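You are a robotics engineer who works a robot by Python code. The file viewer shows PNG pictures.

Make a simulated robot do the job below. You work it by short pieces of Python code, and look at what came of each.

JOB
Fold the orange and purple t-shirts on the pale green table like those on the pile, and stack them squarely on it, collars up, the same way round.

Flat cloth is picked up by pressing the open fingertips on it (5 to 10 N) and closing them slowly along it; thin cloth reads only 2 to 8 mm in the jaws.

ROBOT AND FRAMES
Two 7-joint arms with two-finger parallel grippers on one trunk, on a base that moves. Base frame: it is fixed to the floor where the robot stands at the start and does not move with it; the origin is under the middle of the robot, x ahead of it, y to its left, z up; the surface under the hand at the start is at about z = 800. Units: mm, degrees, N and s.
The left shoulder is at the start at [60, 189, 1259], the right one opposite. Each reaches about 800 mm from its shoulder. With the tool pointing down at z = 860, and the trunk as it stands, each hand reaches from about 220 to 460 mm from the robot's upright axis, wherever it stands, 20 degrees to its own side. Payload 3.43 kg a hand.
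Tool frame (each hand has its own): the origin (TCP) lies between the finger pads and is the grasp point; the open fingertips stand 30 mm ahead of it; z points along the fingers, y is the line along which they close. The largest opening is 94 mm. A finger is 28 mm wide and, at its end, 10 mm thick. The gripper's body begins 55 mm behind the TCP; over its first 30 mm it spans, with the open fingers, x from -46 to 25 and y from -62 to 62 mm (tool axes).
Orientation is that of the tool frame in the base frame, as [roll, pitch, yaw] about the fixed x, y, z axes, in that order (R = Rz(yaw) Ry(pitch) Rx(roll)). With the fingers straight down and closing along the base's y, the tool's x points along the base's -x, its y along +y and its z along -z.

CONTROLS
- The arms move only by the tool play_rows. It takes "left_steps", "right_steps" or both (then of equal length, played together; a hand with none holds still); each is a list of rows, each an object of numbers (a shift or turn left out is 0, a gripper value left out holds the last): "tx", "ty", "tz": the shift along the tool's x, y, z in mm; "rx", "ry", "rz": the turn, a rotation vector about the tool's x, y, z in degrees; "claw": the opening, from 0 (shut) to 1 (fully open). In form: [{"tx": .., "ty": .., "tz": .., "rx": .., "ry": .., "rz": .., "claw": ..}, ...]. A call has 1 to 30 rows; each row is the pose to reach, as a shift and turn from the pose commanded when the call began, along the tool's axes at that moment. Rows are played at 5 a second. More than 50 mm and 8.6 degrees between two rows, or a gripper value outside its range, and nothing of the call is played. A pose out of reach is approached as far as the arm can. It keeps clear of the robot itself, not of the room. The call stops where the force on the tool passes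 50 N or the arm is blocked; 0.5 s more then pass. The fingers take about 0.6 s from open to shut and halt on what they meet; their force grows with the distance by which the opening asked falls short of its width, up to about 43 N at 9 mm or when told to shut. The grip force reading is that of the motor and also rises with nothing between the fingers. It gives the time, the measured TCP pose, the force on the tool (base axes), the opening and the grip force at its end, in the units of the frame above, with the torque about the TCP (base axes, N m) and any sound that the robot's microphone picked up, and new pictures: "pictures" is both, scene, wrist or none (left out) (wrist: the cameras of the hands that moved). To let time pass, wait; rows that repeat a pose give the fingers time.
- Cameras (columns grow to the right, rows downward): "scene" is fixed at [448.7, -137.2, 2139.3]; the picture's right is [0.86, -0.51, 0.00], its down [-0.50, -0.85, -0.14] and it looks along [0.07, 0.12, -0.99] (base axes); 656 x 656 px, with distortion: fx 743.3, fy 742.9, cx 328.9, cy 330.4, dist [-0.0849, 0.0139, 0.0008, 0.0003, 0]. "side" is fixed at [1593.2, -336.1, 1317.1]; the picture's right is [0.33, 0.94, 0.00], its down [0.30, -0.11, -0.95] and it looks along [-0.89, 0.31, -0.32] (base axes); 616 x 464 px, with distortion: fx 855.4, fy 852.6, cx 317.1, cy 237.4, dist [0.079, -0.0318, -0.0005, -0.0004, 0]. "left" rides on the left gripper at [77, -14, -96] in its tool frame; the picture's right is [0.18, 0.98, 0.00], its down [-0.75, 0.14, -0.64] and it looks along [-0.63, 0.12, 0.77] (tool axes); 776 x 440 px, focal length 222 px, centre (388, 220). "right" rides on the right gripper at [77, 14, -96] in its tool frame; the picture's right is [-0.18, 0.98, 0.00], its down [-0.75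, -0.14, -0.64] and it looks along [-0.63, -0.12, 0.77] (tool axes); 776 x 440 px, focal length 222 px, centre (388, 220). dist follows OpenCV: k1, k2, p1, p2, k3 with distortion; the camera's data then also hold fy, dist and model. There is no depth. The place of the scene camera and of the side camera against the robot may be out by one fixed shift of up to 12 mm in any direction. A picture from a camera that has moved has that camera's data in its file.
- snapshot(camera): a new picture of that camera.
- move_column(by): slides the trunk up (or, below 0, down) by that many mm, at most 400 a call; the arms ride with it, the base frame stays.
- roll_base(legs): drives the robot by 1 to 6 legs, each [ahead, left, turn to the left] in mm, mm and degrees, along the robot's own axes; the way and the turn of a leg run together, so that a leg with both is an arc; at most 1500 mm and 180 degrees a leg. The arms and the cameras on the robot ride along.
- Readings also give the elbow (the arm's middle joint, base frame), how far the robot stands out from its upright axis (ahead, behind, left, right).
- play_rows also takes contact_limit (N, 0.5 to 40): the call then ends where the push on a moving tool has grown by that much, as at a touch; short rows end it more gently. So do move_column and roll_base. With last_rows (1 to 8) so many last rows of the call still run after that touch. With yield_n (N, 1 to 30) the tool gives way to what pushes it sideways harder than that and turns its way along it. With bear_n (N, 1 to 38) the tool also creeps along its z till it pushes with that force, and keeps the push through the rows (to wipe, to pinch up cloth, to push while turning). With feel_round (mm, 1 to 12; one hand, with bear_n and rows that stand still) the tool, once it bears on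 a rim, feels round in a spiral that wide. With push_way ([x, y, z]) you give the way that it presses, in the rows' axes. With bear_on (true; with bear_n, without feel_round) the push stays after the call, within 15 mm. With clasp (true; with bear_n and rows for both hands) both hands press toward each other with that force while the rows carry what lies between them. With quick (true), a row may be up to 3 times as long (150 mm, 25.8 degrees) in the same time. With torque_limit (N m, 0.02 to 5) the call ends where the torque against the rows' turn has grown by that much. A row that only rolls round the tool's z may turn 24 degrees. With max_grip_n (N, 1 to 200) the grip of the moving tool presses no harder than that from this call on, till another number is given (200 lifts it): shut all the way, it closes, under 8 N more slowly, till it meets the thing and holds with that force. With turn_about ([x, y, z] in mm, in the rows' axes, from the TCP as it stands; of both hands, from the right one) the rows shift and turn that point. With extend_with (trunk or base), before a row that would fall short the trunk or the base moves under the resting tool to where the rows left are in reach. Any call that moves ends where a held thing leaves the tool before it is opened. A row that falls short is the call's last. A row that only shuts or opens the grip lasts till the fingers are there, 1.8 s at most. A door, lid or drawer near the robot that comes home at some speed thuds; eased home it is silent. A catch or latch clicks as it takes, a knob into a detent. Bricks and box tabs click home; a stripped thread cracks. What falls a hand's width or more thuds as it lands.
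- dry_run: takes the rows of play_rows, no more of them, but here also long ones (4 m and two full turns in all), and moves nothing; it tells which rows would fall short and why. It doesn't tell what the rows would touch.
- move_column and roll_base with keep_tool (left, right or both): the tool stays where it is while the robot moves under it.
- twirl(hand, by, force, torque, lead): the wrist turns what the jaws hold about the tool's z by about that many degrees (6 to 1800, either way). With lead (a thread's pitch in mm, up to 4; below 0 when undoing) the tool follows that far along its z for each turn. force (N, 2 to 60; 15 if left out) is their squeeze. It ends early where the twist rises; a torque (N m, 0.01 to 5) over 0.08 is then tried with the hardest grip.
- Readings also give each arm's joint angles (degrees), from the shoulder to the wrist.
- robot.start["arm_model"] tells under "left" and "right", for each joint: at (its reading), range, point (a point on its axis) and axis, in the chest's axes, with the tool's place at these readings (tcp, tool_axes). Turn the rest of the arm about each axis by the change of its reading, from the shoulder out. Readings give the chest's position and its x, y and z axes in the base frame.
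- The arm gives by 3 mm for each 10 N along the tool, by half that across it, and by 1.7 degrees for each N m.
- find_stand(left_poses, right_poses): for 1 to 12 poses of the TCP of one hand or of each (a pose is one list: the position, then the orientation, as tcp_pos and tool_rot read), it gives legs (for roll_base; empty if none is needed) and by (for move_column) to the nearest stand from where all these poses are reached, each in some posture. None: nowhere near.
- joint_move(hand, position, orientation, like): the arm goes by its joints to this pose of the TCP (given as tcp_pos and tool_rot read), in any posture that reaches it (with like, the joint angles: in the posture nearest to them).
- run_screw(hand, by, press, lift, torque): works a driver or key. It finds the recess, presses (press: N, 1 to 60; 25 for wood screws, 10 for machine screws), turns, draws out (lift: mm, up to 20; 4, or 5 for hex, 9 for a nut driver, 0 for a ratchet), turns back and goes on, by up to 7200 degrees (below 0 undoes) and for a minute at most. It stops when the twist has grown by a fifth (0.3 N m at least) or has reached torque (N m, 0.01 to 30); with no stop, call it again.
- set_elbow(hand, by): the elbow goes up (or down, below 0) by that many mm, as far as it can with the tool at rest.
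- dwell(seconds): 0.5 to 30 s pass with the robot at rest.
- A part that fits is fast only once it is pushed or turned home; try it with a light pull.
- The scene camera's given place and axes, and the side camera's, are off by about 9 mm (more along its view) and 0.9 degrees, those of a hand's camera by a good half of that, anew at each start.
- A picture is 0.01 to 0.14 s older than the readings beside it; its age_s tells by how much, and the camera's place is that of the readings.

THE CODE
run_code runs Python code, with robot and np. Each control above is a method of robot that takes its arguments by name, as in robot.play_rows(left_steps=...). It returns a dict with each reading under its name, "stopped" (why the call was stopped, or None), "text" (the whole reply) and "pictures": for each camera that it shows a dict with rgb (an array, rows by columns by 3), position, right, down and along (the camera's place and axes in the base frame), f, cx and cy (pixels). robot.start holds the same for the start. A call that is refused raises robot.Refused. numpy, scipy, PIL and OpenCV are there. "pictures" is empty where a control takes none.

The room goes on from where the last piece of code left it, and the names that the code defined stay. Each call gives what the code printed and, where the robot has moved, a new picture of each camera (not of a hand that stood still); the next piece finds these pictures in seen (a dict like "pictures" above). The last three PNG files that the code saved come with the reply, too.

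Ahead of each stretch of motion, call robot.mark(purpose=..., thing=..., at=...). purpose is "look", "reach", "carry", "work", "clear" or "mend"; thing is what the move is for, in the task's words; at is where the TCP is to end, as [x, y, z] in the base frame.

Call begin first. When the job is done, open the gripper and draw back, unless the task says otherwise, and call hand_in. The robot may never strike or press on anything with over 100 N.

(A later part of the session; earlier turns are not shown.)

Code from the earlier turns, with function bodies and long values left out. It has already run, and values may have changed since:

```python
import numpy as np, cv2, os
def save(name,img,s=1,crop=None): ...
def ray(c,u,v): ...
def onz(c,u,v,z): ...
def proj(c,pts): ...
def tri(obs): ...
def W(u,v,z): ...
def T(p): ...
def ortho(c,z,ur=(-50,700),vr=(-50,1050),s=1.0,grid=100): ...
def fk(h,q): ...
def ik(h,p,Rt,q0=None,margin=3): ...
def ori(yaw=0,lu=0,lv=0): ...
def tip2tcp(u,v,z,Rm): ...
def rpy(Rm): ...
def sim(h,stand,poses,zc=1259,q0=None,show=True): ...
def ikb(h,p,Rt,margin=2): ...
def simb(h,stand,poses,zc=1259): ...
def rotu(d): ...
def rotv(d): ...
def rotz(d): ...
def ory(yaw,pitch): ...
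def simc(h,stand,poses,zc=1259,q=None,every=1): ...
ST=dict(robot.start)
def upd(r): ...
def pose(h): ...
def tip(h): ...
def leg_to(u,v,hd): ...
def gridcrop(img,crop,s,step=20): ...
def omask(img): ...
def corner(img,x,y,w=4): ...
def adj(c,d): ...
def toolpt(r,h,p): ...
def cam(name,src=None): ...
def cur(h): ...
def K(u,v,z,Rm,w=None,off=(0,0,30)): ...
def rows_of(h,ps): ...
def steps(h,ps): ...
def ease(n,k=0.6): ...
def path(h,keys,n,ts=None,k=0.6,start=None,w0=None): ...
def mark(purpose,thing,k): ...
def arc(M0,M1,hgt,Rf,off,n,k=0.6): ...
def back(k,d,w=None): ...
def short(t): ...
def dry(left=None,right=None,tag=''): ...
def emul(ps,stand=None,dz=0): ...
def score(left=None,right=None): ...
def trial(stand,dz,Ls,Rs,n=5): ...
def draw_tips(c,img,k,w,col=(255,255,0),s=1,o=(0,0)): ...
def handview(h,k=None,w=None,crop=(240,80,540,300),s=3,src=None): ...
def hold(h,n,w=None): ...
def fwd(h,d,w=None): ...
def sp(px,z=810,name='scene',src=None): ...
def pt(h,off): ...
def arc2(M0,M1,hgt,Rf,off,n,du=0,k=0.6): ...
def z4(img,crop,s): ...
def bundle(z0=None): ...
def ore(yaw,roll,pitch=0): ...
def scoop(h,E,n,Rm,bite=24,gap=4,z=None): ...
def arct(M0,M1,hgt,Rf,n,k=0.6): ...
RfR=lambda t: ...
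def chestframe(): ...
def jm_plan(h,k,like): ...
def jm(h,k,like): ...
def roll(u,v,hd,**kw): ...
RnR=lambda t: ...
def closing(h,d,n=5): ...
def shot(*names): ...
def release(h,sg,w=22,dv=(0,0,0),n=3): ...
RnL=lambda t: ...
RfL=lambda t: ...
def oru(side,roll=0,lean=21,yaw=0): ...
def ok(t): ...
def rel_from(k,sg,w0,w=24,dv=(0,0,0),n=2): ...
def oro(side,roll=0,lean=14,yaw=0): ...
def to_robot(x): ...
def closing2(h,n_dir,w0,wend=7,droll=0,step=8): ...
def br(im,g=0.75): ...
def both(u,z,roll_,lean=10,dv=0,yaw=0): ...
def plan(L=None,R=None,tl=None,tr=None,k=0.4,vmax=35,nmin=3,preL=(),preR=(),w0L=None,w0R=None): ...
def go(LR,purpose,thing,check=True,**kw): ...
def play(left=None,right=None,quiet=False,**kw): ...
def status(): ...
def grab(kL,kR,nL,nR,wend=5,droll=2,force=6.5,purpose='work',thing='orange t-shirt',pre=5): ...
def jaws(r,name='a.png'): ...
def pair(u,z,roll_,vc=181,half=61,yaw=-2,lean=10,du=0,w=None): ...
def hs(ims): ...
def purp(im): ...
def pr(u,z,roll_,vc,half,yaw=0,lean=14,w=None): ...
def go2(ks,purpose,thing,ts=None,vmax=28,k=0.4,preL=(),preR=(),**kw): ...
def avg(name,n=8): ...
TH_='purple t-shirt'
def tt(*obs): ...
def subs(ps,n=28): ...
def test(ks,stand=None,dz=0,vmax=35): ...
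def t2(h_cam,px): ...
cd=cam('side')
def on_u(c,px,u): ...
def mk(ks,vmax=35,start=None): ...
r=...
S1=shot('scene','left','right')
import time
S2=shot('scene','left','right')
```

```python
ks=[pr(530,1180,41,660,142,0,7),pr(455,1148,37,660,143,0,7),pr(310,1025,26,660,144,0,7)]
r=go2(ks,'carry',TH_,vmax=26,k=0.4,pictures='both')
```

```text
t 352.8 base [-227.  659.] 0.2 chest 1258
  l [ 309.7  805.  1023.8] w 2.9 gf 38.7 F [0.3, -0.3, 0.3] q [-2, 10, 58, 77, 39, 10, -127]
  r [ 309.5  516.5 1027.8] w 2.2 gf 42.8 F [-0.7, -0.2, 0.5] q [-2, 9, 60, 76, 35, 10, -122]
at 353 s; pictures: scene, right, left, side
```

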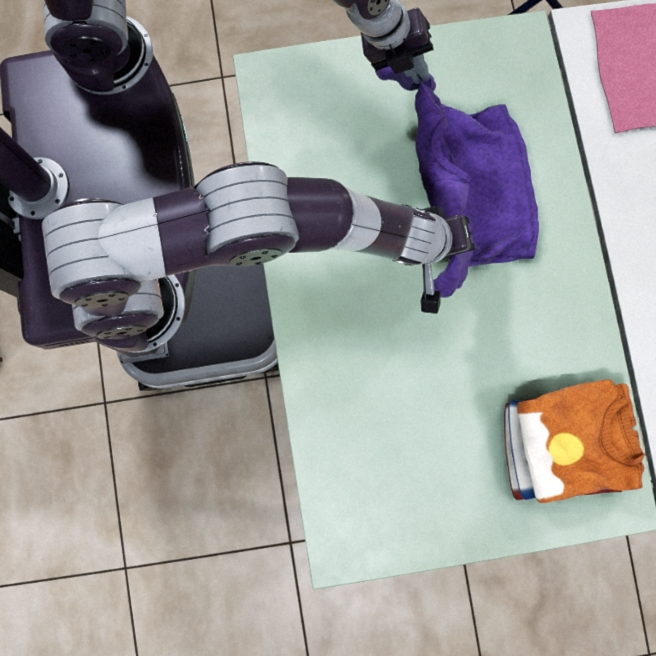

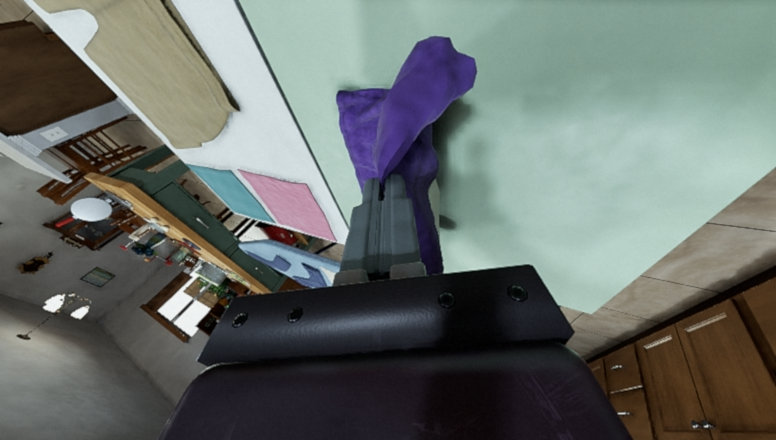

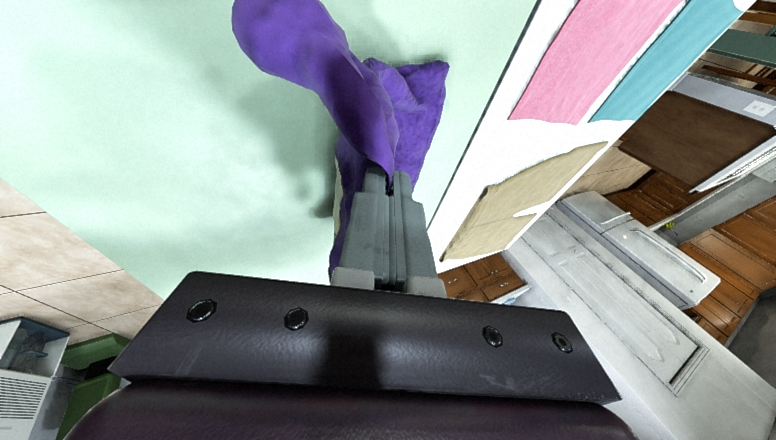

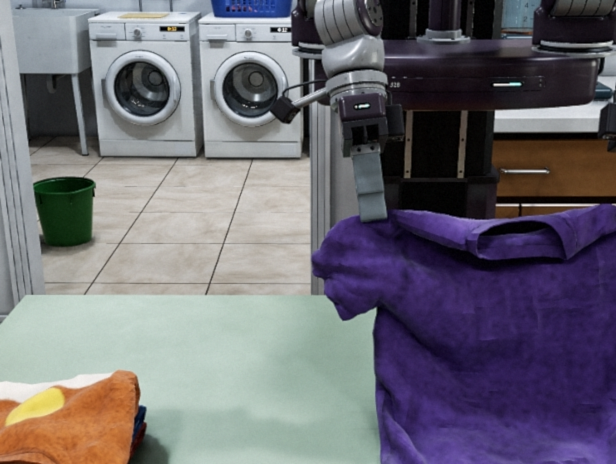

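```python
def pq(u,z,rl,half,yw,vc=660,lean=7,w=None): return K(u,vc+half,z-2,oro(1,rl,lean,-yw),w),K(u,vc-half,z+2,oro(-1,rl,lean,yw),w)
for rl,yw in[(3,15),(0,15),(-3,15),(0,10),(-6,15)]:
    ks=[pq(215,925,15,145,yw*.7),pq(150,862,7+rl/2,145,yw),pq(110,822,rl,145,yw)]
    s=test(ks); print(rl,yw,s)
    if s=='OK': break
if s=='OK': r=go2(ks,'carry',TH_,vmax=22,k=0.5,pictures='both')
```

```text
3 15 OK
t 357.8 base [-227.  659.] 0.2 chest 1257
  l [109.4 805.9 820.6] w 2.9 gf 39.4 F [0.6, -0.4, -0.3] q [-3, 20, 91, 59, 45, 11, -147]
  r [109.5 515.8 824.7] w 2.2 gf 43.1 F [-0.4, 0.1, 0.7] q [-3, 20, 90, 62, 48, 10, -149]
at 358 s; pictures: scene, right, left, side
```

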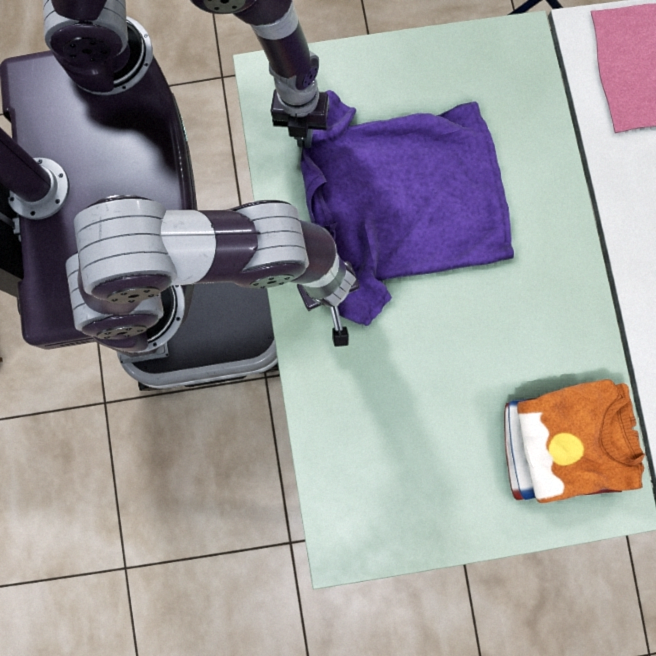

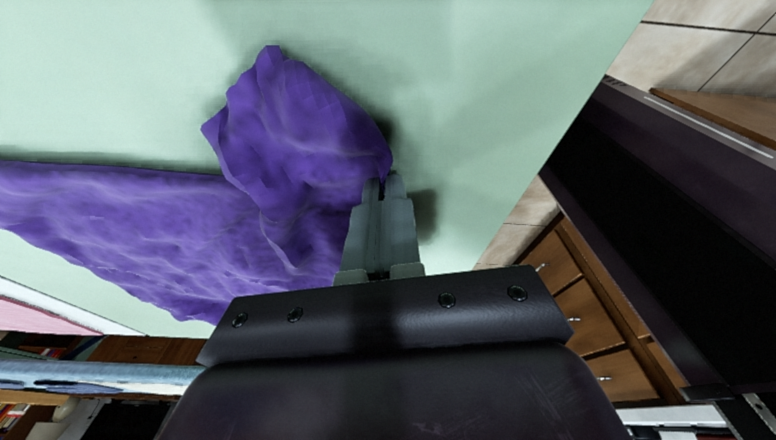

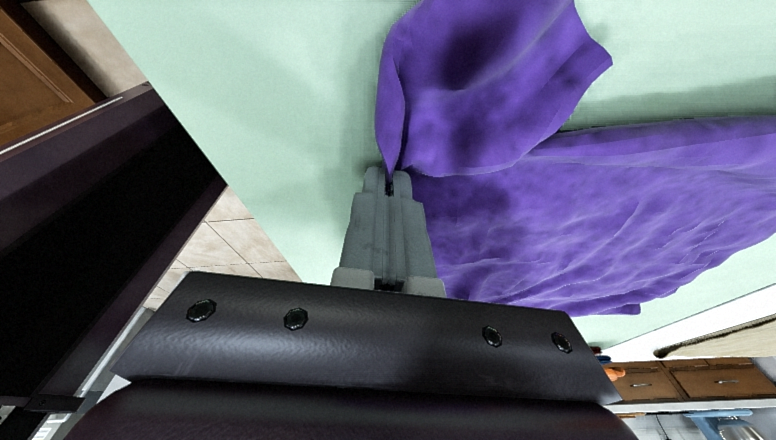

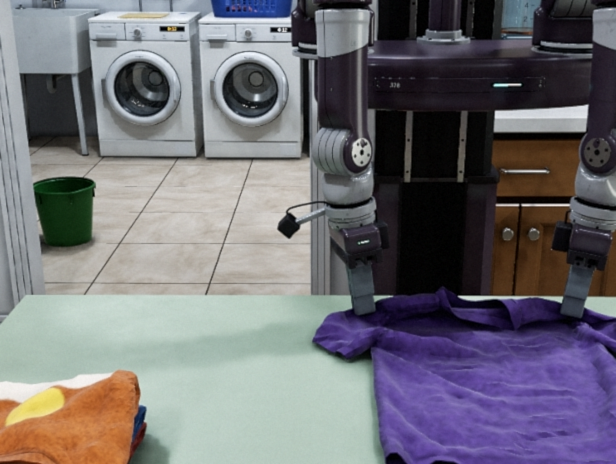

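```python
A={n:avg(n) for n in('left','right','scene','side')}
cs,cd,cl,cr=[cam(n,A) for n in('scene','side','left','right')]
save('a.png',purp(ortho(cs,808,(40,520),(380,940),2.2,50)))
save('b.png',gridcrop(purp(A['side']['rgb']),(300,265,616,400),4.7,20))
save('c.png',gridcrop(purp(A['scene']['rgb']),(280,120,400,260),7,10))
```

```text
at 358 s; pictures: a.png, b.png, c.png
```

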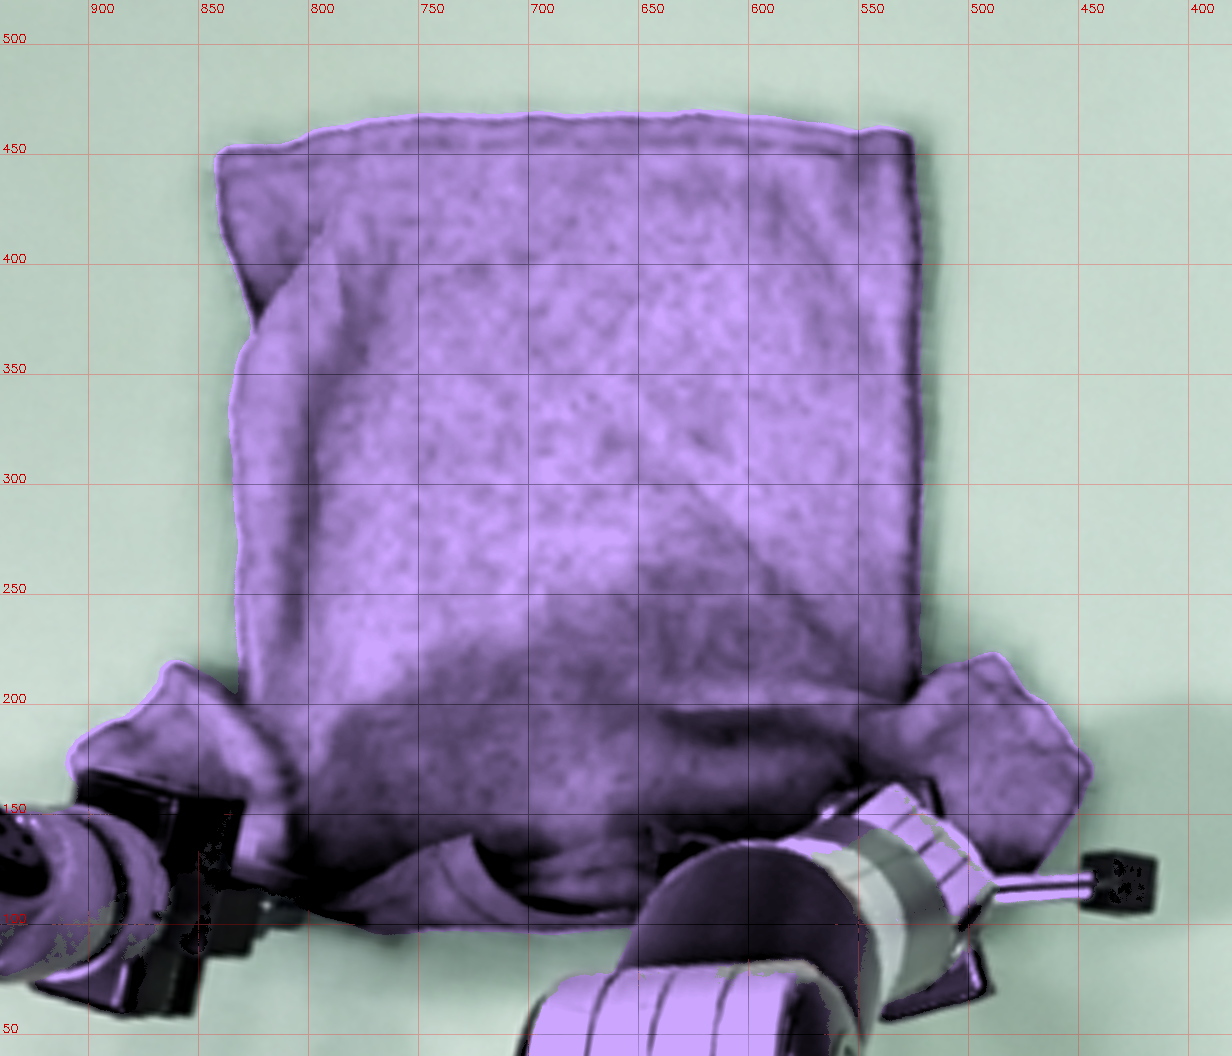

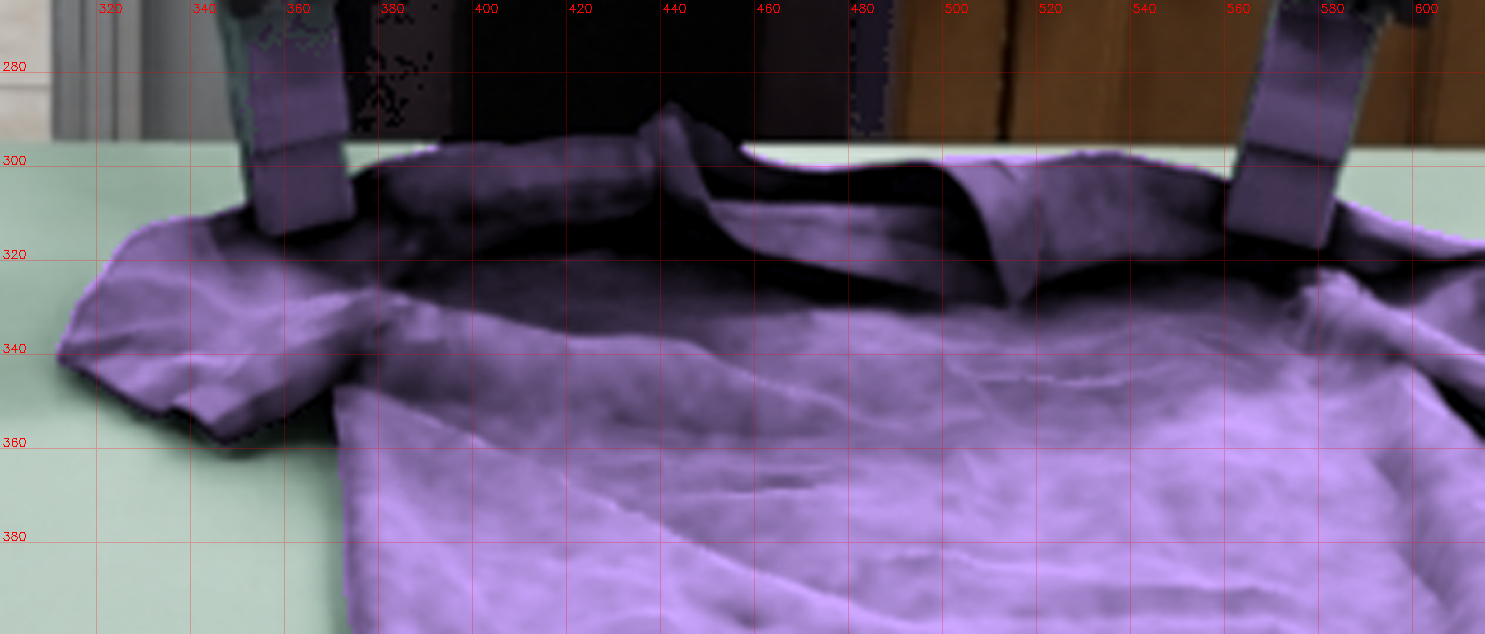

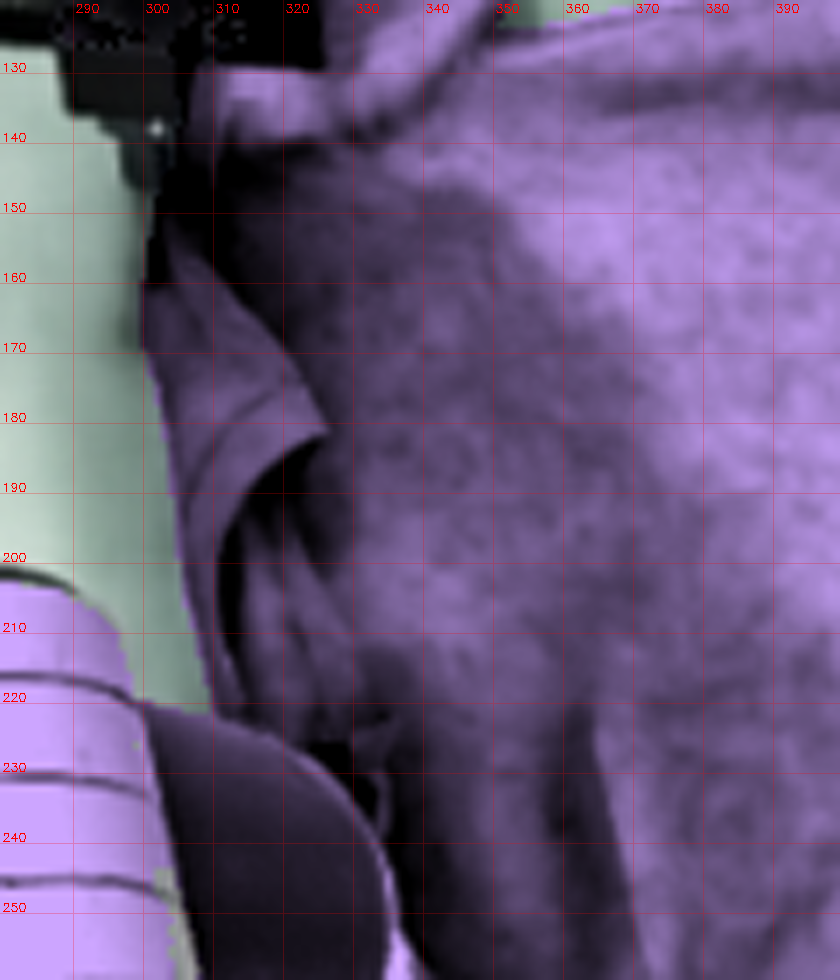

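```python
preL=rel_from(cur('left'),1,2.9,26,(0,0,-2)); preR=rel_from(cur('right'),-1,2.2,26,(0,0,-2))
a=pq(100,858,-2,145,12,w=26); b=(K(190,742,862,oro(1,-20,16,0),8),K(192,622,866,oro(-1,-20,16,0),8))
r=go2([a,b],'reach',TH_,preL=preL,preR=preR,vmax=26,k=0.5,pictures='both')
```

```text
t 361.7 base [-227.  659.] 0.2 chest 1259
  l [189.9 743.7 862.1] w 9.8 gf 0.1 F [0.2, -0.3, -0.5] q [-6, 57, 34, 66, 26, 45, -104]
  r [191.6 623.4 866.3] w 8.5 gf 0.0 F [0.1, 0.2, 1.5] q [-11, 53, 43, 56, 27, 48, -98]
at 362 s; pictures: scene, right, left, side
```

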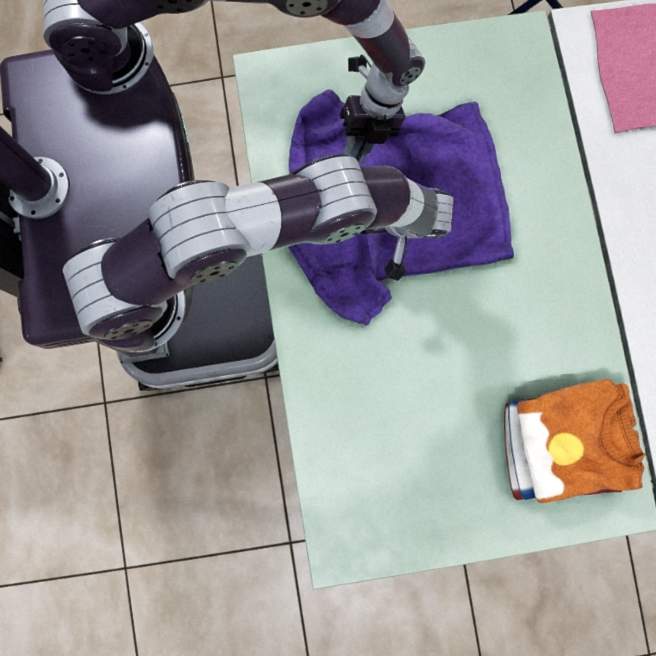

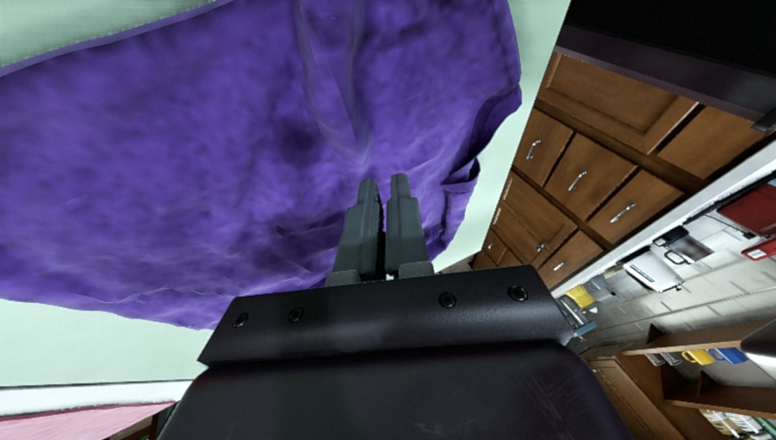

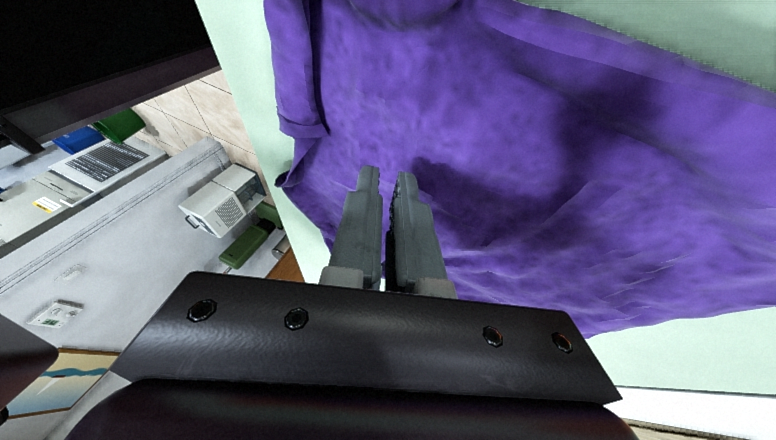

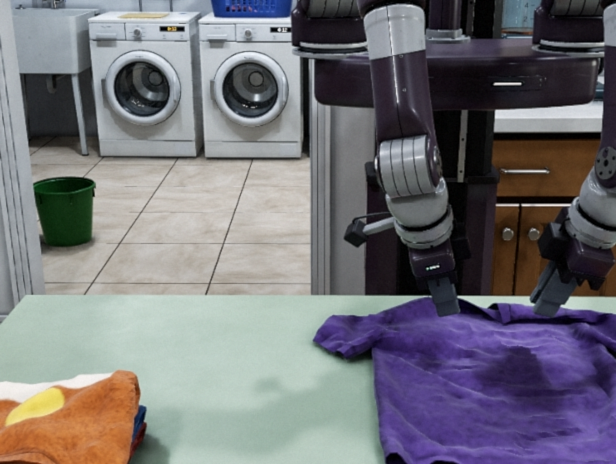

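```python
A={n:avg(n) for n in('left','right','scene','side')}
cs,cd,cl,cr=[cam(n,A) for n in('scene','side','left','right')]
save('a.png',np.vstack([purp(ortho(c,812,(30,190),(520,860),3.2,20)) for c in(cl,cs)]))
save('b.png',gridcrop(purp(A['side']['rgb']),(360,280,616,350),5.7,20))
save('c.png',np.hstack([gridcrop(purp(A['left']['rgb']),(250,0,380,240),4.5,10),gridcrop(purp(A['right']['rgb']),(400,30,540,270),4.5,10)]))
```

```text
at 362 s; pictures: a.png, b.png, c.png
```

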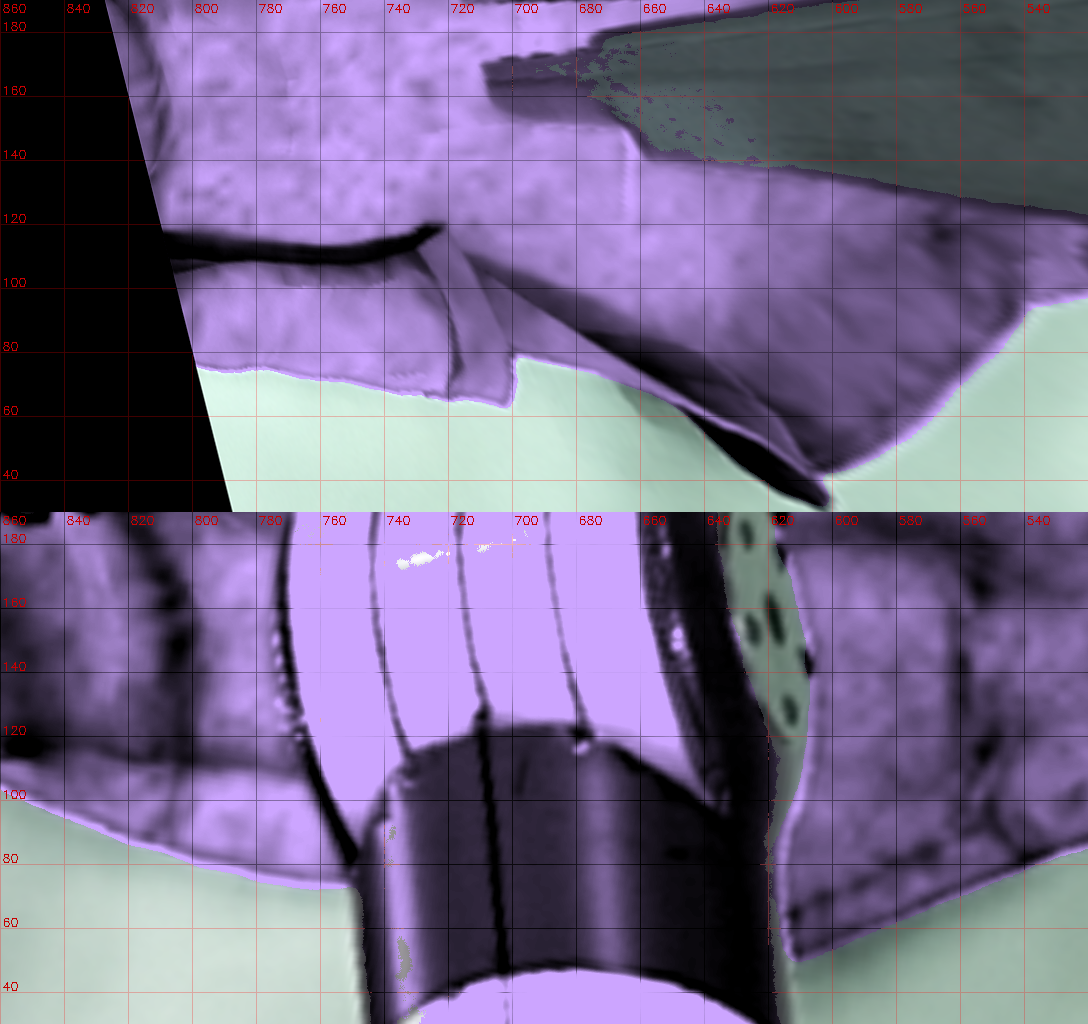

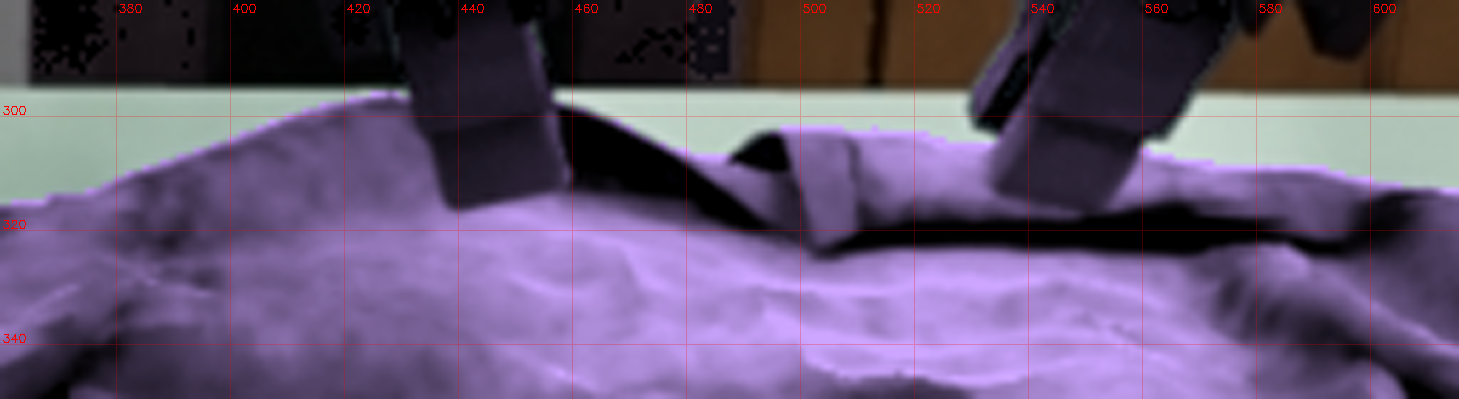

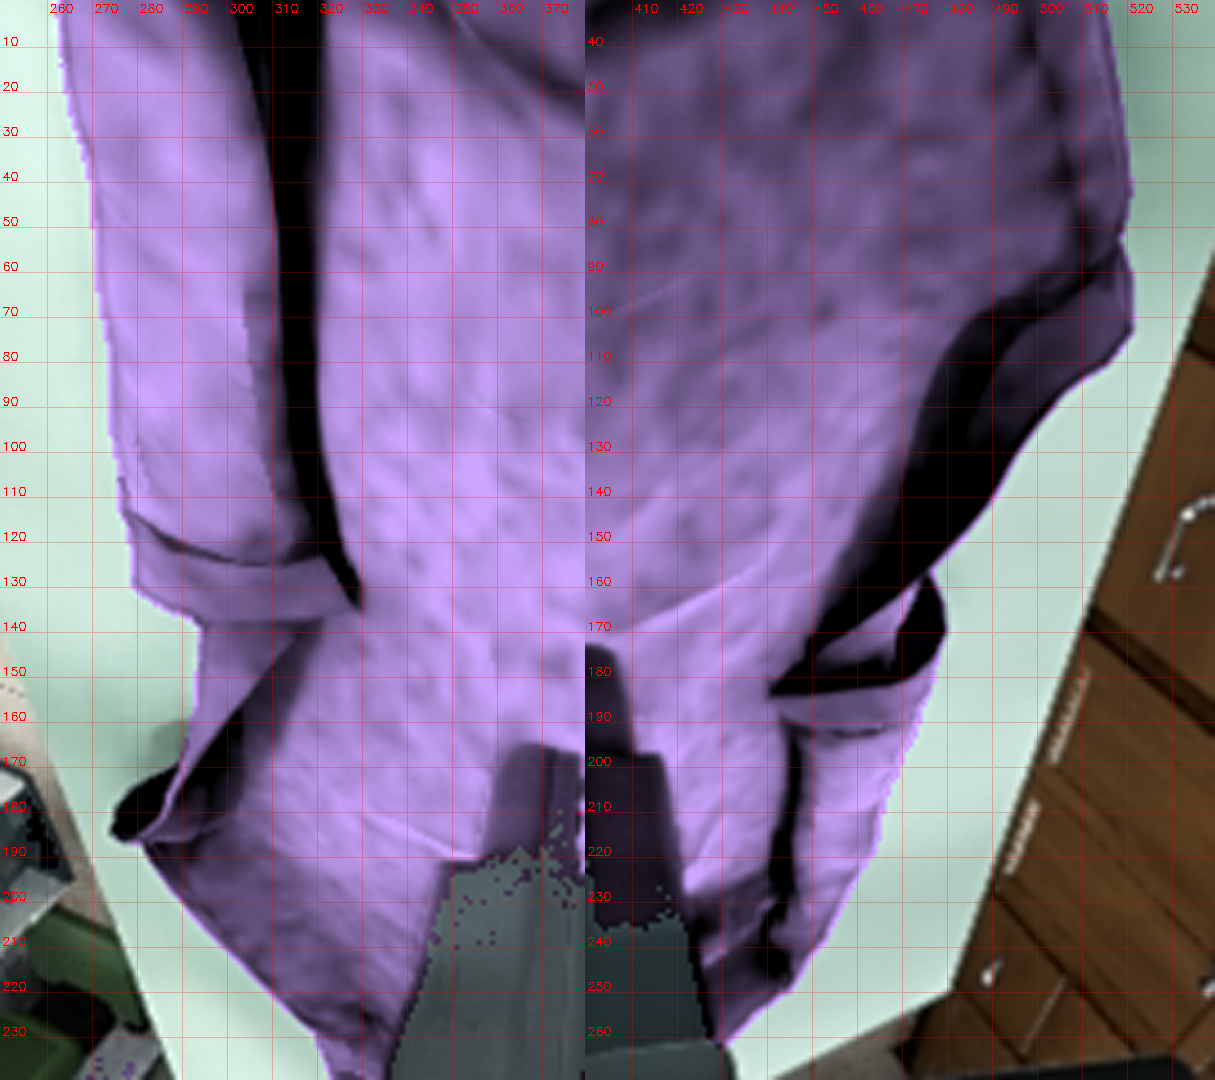

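```python
for rl,ue in[(-25,35),(-30,35),(-35,30)]:
    L=[K(150,742,820,oro(1,rl,10,0),8),K(120,742,808,oro(1,rl,10,0),8),K(85,742,810,oro(1,rl,10,0),8),K(ue,742,818,oro(1,rl,10,0),8),K(ue-5,745,860,oro(1,rl,10,0),8)]
    LR=plan(L,None,vmax=16); print(rl,ue,len(LR[0]),score(LR[0],None))
d=robot.dry_run(left_steps=rows_of('left',LR[0])); print({k:v for k,v in d.items() if k!='pictures'})
print(robot.start['arm_model'])
print({k:v for k,v in ST.items() if k not in('pictures','text')})
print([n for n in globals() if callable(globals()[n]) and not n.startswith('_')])
```

```text
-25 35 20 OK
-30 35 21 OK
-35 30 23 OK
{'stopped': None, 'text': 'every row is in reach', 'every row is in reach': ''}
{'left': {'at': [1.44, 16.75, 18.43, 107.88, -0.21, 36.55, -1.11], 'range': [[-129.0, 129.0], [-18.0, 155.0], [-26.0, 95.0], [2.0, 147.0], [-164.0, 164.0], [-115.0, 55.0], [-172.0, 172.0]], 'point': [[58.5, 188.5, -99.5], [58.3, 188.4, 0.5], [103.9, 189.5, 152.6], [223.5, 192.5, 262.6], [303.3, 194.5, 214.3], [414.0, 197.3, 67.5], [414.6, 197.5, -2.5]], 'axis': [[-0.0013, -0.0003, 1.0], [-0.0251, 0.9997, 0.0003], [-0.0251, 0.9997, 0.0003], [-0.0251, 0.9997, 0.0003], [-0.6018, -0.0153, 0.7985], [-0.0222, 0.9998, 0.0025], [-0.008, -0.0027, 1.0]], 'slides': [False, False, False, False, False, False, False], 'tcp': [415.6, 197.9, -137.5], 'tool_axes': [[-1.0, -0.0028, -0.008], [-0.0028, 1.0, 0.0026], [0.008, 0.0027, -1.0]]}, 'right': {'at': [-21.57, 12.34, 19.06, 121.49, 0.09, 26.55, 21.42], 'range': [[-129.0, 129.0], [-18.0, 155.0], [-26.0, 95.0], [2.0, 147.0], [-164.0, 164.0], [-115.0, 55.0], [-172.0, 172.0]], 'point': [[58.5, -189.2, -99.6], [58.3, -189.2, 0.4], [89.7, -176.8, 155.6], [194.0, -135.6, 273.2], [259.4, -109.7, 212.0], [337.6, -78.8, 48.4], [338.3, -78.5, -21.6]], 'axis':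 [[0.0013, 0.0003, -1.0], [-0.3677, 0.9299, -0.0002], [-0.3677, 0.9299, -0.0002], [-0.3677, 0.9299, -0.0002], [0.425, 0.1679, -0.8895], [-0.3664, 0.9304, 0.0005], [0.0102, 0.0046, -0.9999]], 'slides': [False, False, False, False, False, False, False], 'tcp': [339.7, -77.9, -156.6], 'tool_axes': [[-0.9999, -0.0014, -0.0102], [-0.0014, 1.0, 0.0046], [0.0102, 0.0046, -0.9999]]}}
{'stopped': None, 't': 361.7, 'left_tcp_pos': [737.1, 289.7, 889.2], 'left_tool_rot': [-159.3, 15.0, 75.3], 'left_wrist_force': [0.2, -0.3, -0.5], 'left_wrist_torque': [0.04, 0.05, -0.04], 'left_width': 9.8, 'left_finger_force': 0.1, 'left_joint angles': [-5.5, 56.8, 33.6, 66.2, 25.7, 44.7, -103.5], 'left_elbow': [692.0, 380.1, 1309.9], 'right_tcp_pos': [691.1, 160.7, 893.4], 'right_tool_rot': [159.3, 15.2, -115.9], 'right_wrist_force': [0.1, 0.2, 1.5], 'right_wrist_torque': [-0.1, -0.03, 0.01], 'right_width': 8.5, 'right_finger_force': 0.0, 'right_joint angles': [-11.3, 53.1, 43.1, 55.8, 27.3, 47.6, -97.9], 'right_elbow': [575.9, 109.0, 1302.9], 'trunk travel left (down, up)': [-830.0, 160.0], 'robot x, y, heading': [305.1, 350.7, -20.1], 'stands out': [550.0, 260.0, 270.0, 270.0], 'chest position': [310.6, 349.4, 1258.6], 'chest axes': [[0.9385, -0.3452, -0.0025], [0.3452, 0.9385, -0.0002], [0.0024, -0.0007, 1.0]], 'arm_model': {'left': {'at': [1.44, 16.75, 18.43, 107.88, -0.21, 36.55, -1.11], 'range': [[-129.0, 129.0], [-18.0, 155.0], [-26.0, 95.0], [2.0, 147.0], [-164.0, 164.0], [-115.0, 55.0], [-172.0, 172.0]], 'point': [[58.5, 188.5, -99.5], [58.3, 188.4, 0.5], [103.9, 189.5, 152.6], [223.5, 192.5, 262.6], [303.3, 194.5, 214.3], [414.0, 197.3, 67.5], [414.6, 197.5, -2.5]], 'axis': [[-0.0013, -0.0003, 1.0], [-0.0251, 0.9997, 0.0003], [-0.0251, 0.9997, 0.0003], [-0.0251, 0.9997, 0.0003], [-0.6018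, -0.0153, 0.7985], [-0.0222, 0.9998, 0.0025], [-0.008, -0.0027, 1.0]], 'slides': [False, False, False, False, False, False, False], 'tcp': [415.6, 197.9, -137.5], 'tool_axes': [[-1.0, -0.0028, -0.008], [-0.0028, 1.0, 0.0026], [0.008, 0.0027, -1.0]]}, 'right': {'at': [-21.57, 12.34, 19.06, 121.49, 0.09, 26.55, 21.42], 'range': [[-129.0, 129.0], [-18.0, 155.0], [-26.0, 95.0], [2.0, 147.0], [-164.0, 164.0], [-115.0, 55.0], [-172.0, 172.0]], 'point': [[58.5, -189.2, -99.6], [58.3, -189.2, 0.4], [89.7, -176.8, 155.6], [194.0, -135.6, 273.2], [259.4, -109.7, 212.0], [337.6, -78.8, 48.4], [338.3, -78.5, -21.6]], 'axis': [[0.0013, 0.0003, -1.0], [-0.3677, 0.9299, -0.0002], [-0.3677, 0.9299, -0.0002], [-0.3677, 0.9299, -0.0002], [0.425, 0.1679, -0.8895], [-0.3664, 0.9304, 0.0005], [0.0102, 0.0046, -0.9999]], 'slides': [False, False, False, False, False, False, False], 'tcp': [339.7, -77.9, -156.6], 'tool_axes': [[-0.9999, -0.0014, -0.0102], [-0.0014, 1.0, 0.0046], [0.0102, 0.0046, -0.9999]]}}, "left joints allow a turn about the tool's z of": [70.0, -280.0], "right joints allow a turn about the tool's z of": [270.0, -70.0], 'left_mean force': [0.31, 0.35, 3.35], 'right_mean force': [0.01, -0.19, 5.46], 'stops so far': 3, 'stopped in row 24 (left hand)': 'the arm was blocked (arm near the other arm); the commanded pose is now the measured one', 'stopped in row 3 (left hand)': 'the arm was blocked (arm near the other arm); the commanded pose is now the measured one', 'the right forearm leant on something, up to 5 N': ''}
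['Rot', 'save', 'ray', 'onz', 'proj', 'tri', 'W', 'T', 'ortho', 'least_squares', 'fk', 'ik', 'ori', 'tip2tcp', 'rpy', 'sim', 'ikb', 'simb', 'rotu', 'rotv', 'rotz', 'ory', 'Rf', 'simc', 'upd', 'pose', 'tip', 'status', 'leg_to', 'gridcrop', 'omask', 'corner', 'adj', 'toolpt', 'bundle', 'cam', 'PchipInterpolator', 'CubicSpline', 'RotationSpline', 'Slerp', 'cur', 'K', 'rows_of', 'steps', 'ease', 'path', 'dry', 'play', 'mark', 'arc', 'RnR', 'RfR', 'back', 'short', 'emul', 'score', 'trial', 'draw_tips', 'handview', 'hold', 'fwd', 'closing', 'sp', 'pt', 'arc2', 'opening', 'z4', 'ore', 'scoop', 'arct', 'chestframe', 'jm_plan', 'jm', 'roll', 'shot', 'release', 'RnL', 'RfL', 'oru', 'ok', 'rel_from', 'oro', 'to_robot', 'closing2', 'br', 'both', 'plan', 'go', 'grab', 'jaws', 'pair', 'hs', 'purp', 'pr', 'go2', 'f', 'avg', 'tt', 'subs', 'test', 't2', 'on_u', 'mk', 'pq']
at 362 s; pictures: scene, side
```

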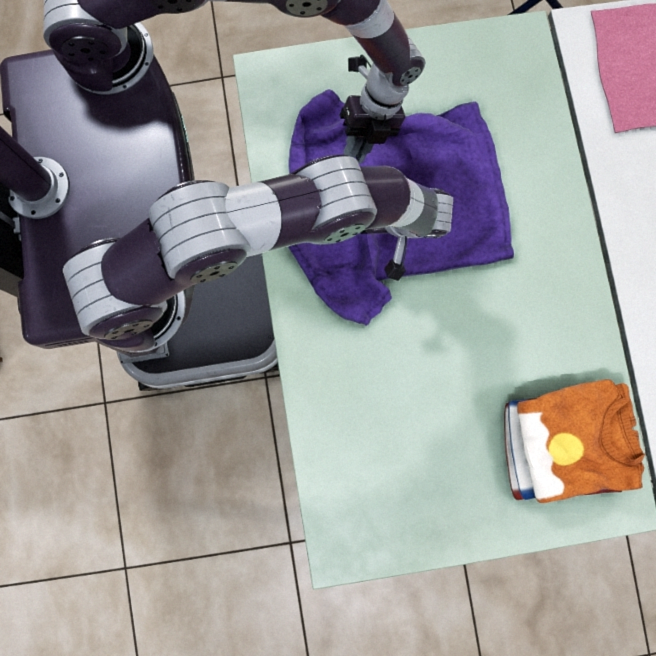

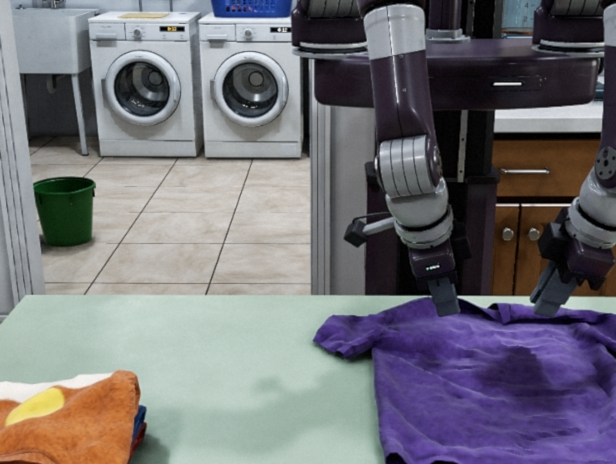

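```python
L=[K(152,741,822,oro(1,-9,8,0),0),K(126,740,807,oro(1,-7,8,0),0),K(102,740,810,oro(1,-10,8,0),0),K(76,740,817,oro(1,-16,8,0),0),K(42,740,818,oro(1,-24,8,0),0),K(40,748,865,oro(1,-26,8,0),0)]
R=[K(200,470,905,oro(-1,-5,8,39),28)]
LR=plan(L,R,vmax=17,k=0.5); print(len(LR[0]))
s=score(subs(LR[0]),subs(LR[1])); print(s)
if s=='OK':
    robot.mark(purpose='work',thing=TH_,at=[float(round(x)) for x in LR[0][-1][0]])
    r=play(LR[0],LR[1],pictures='both')
```

```text
21
OK
t 366.4 base [-227.  659.] 0.2 chest 1259
  l [ 38.9 749.1 865. ] w 0.0 gf 33.3 F [-0.4, -0.1, -0.5] q [-12, 41, 49, 87, 28, 30, -103]
  r [199.4 470.6 904.8] w 28.5 gf 0.1 F [-0.3, 0.5, 0.0] q [2, 34, 52, 68, 5, 35, -134]
at 366 s; pictures: scene, right, left, side
```

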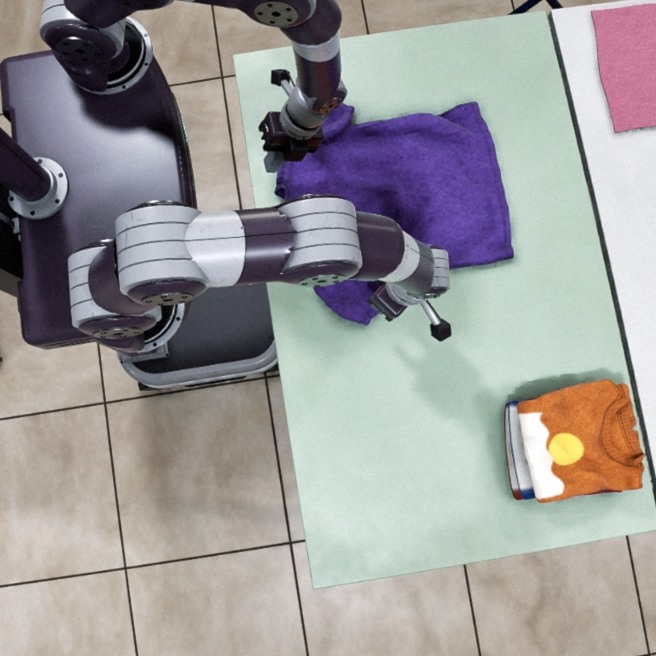

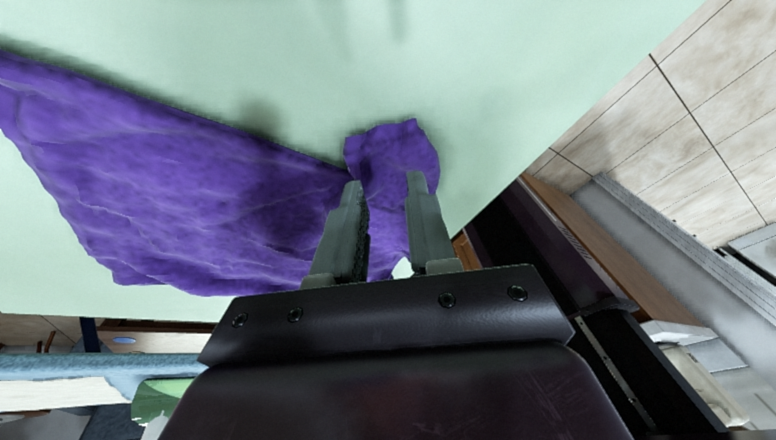

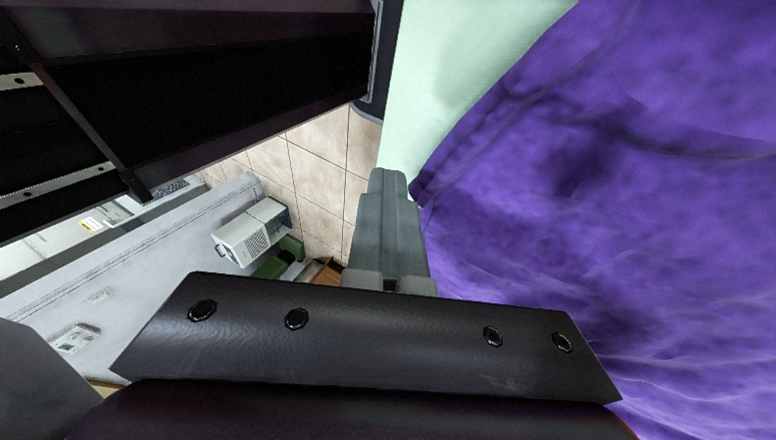

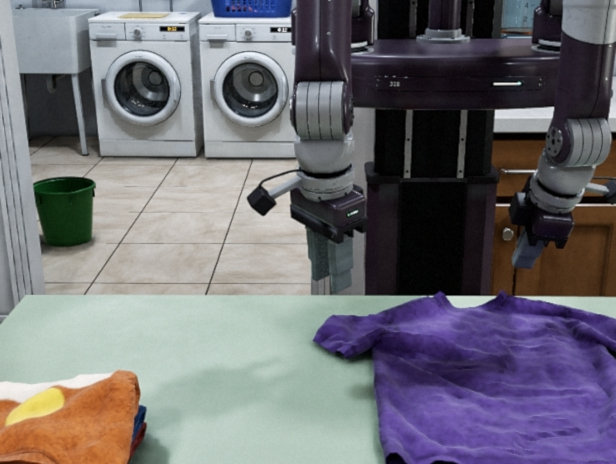

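```python
Ap=A
A={n:avg(n) for n in('left','right','scene','side')}
cs,cd,cl,cr=[cam(n,A) for n in('scene','side','left','right')]
save('a.png',purp(ortho(cs,807,(0,520),(400,940),2.2,50)))
save('b.png',np.hstack([purp(ortho(cr,808,(100,500),(400,620),2.5,20)),purp(ortho(cd,810,(0,400),(560,780),2.5,20))]))
save('c.png',gridcrop(purp(A['side']['rgb']),(300,280,616,380),4.7,20))
```

```text
at 366 s; pictures: a.png, b.png, c.png
```

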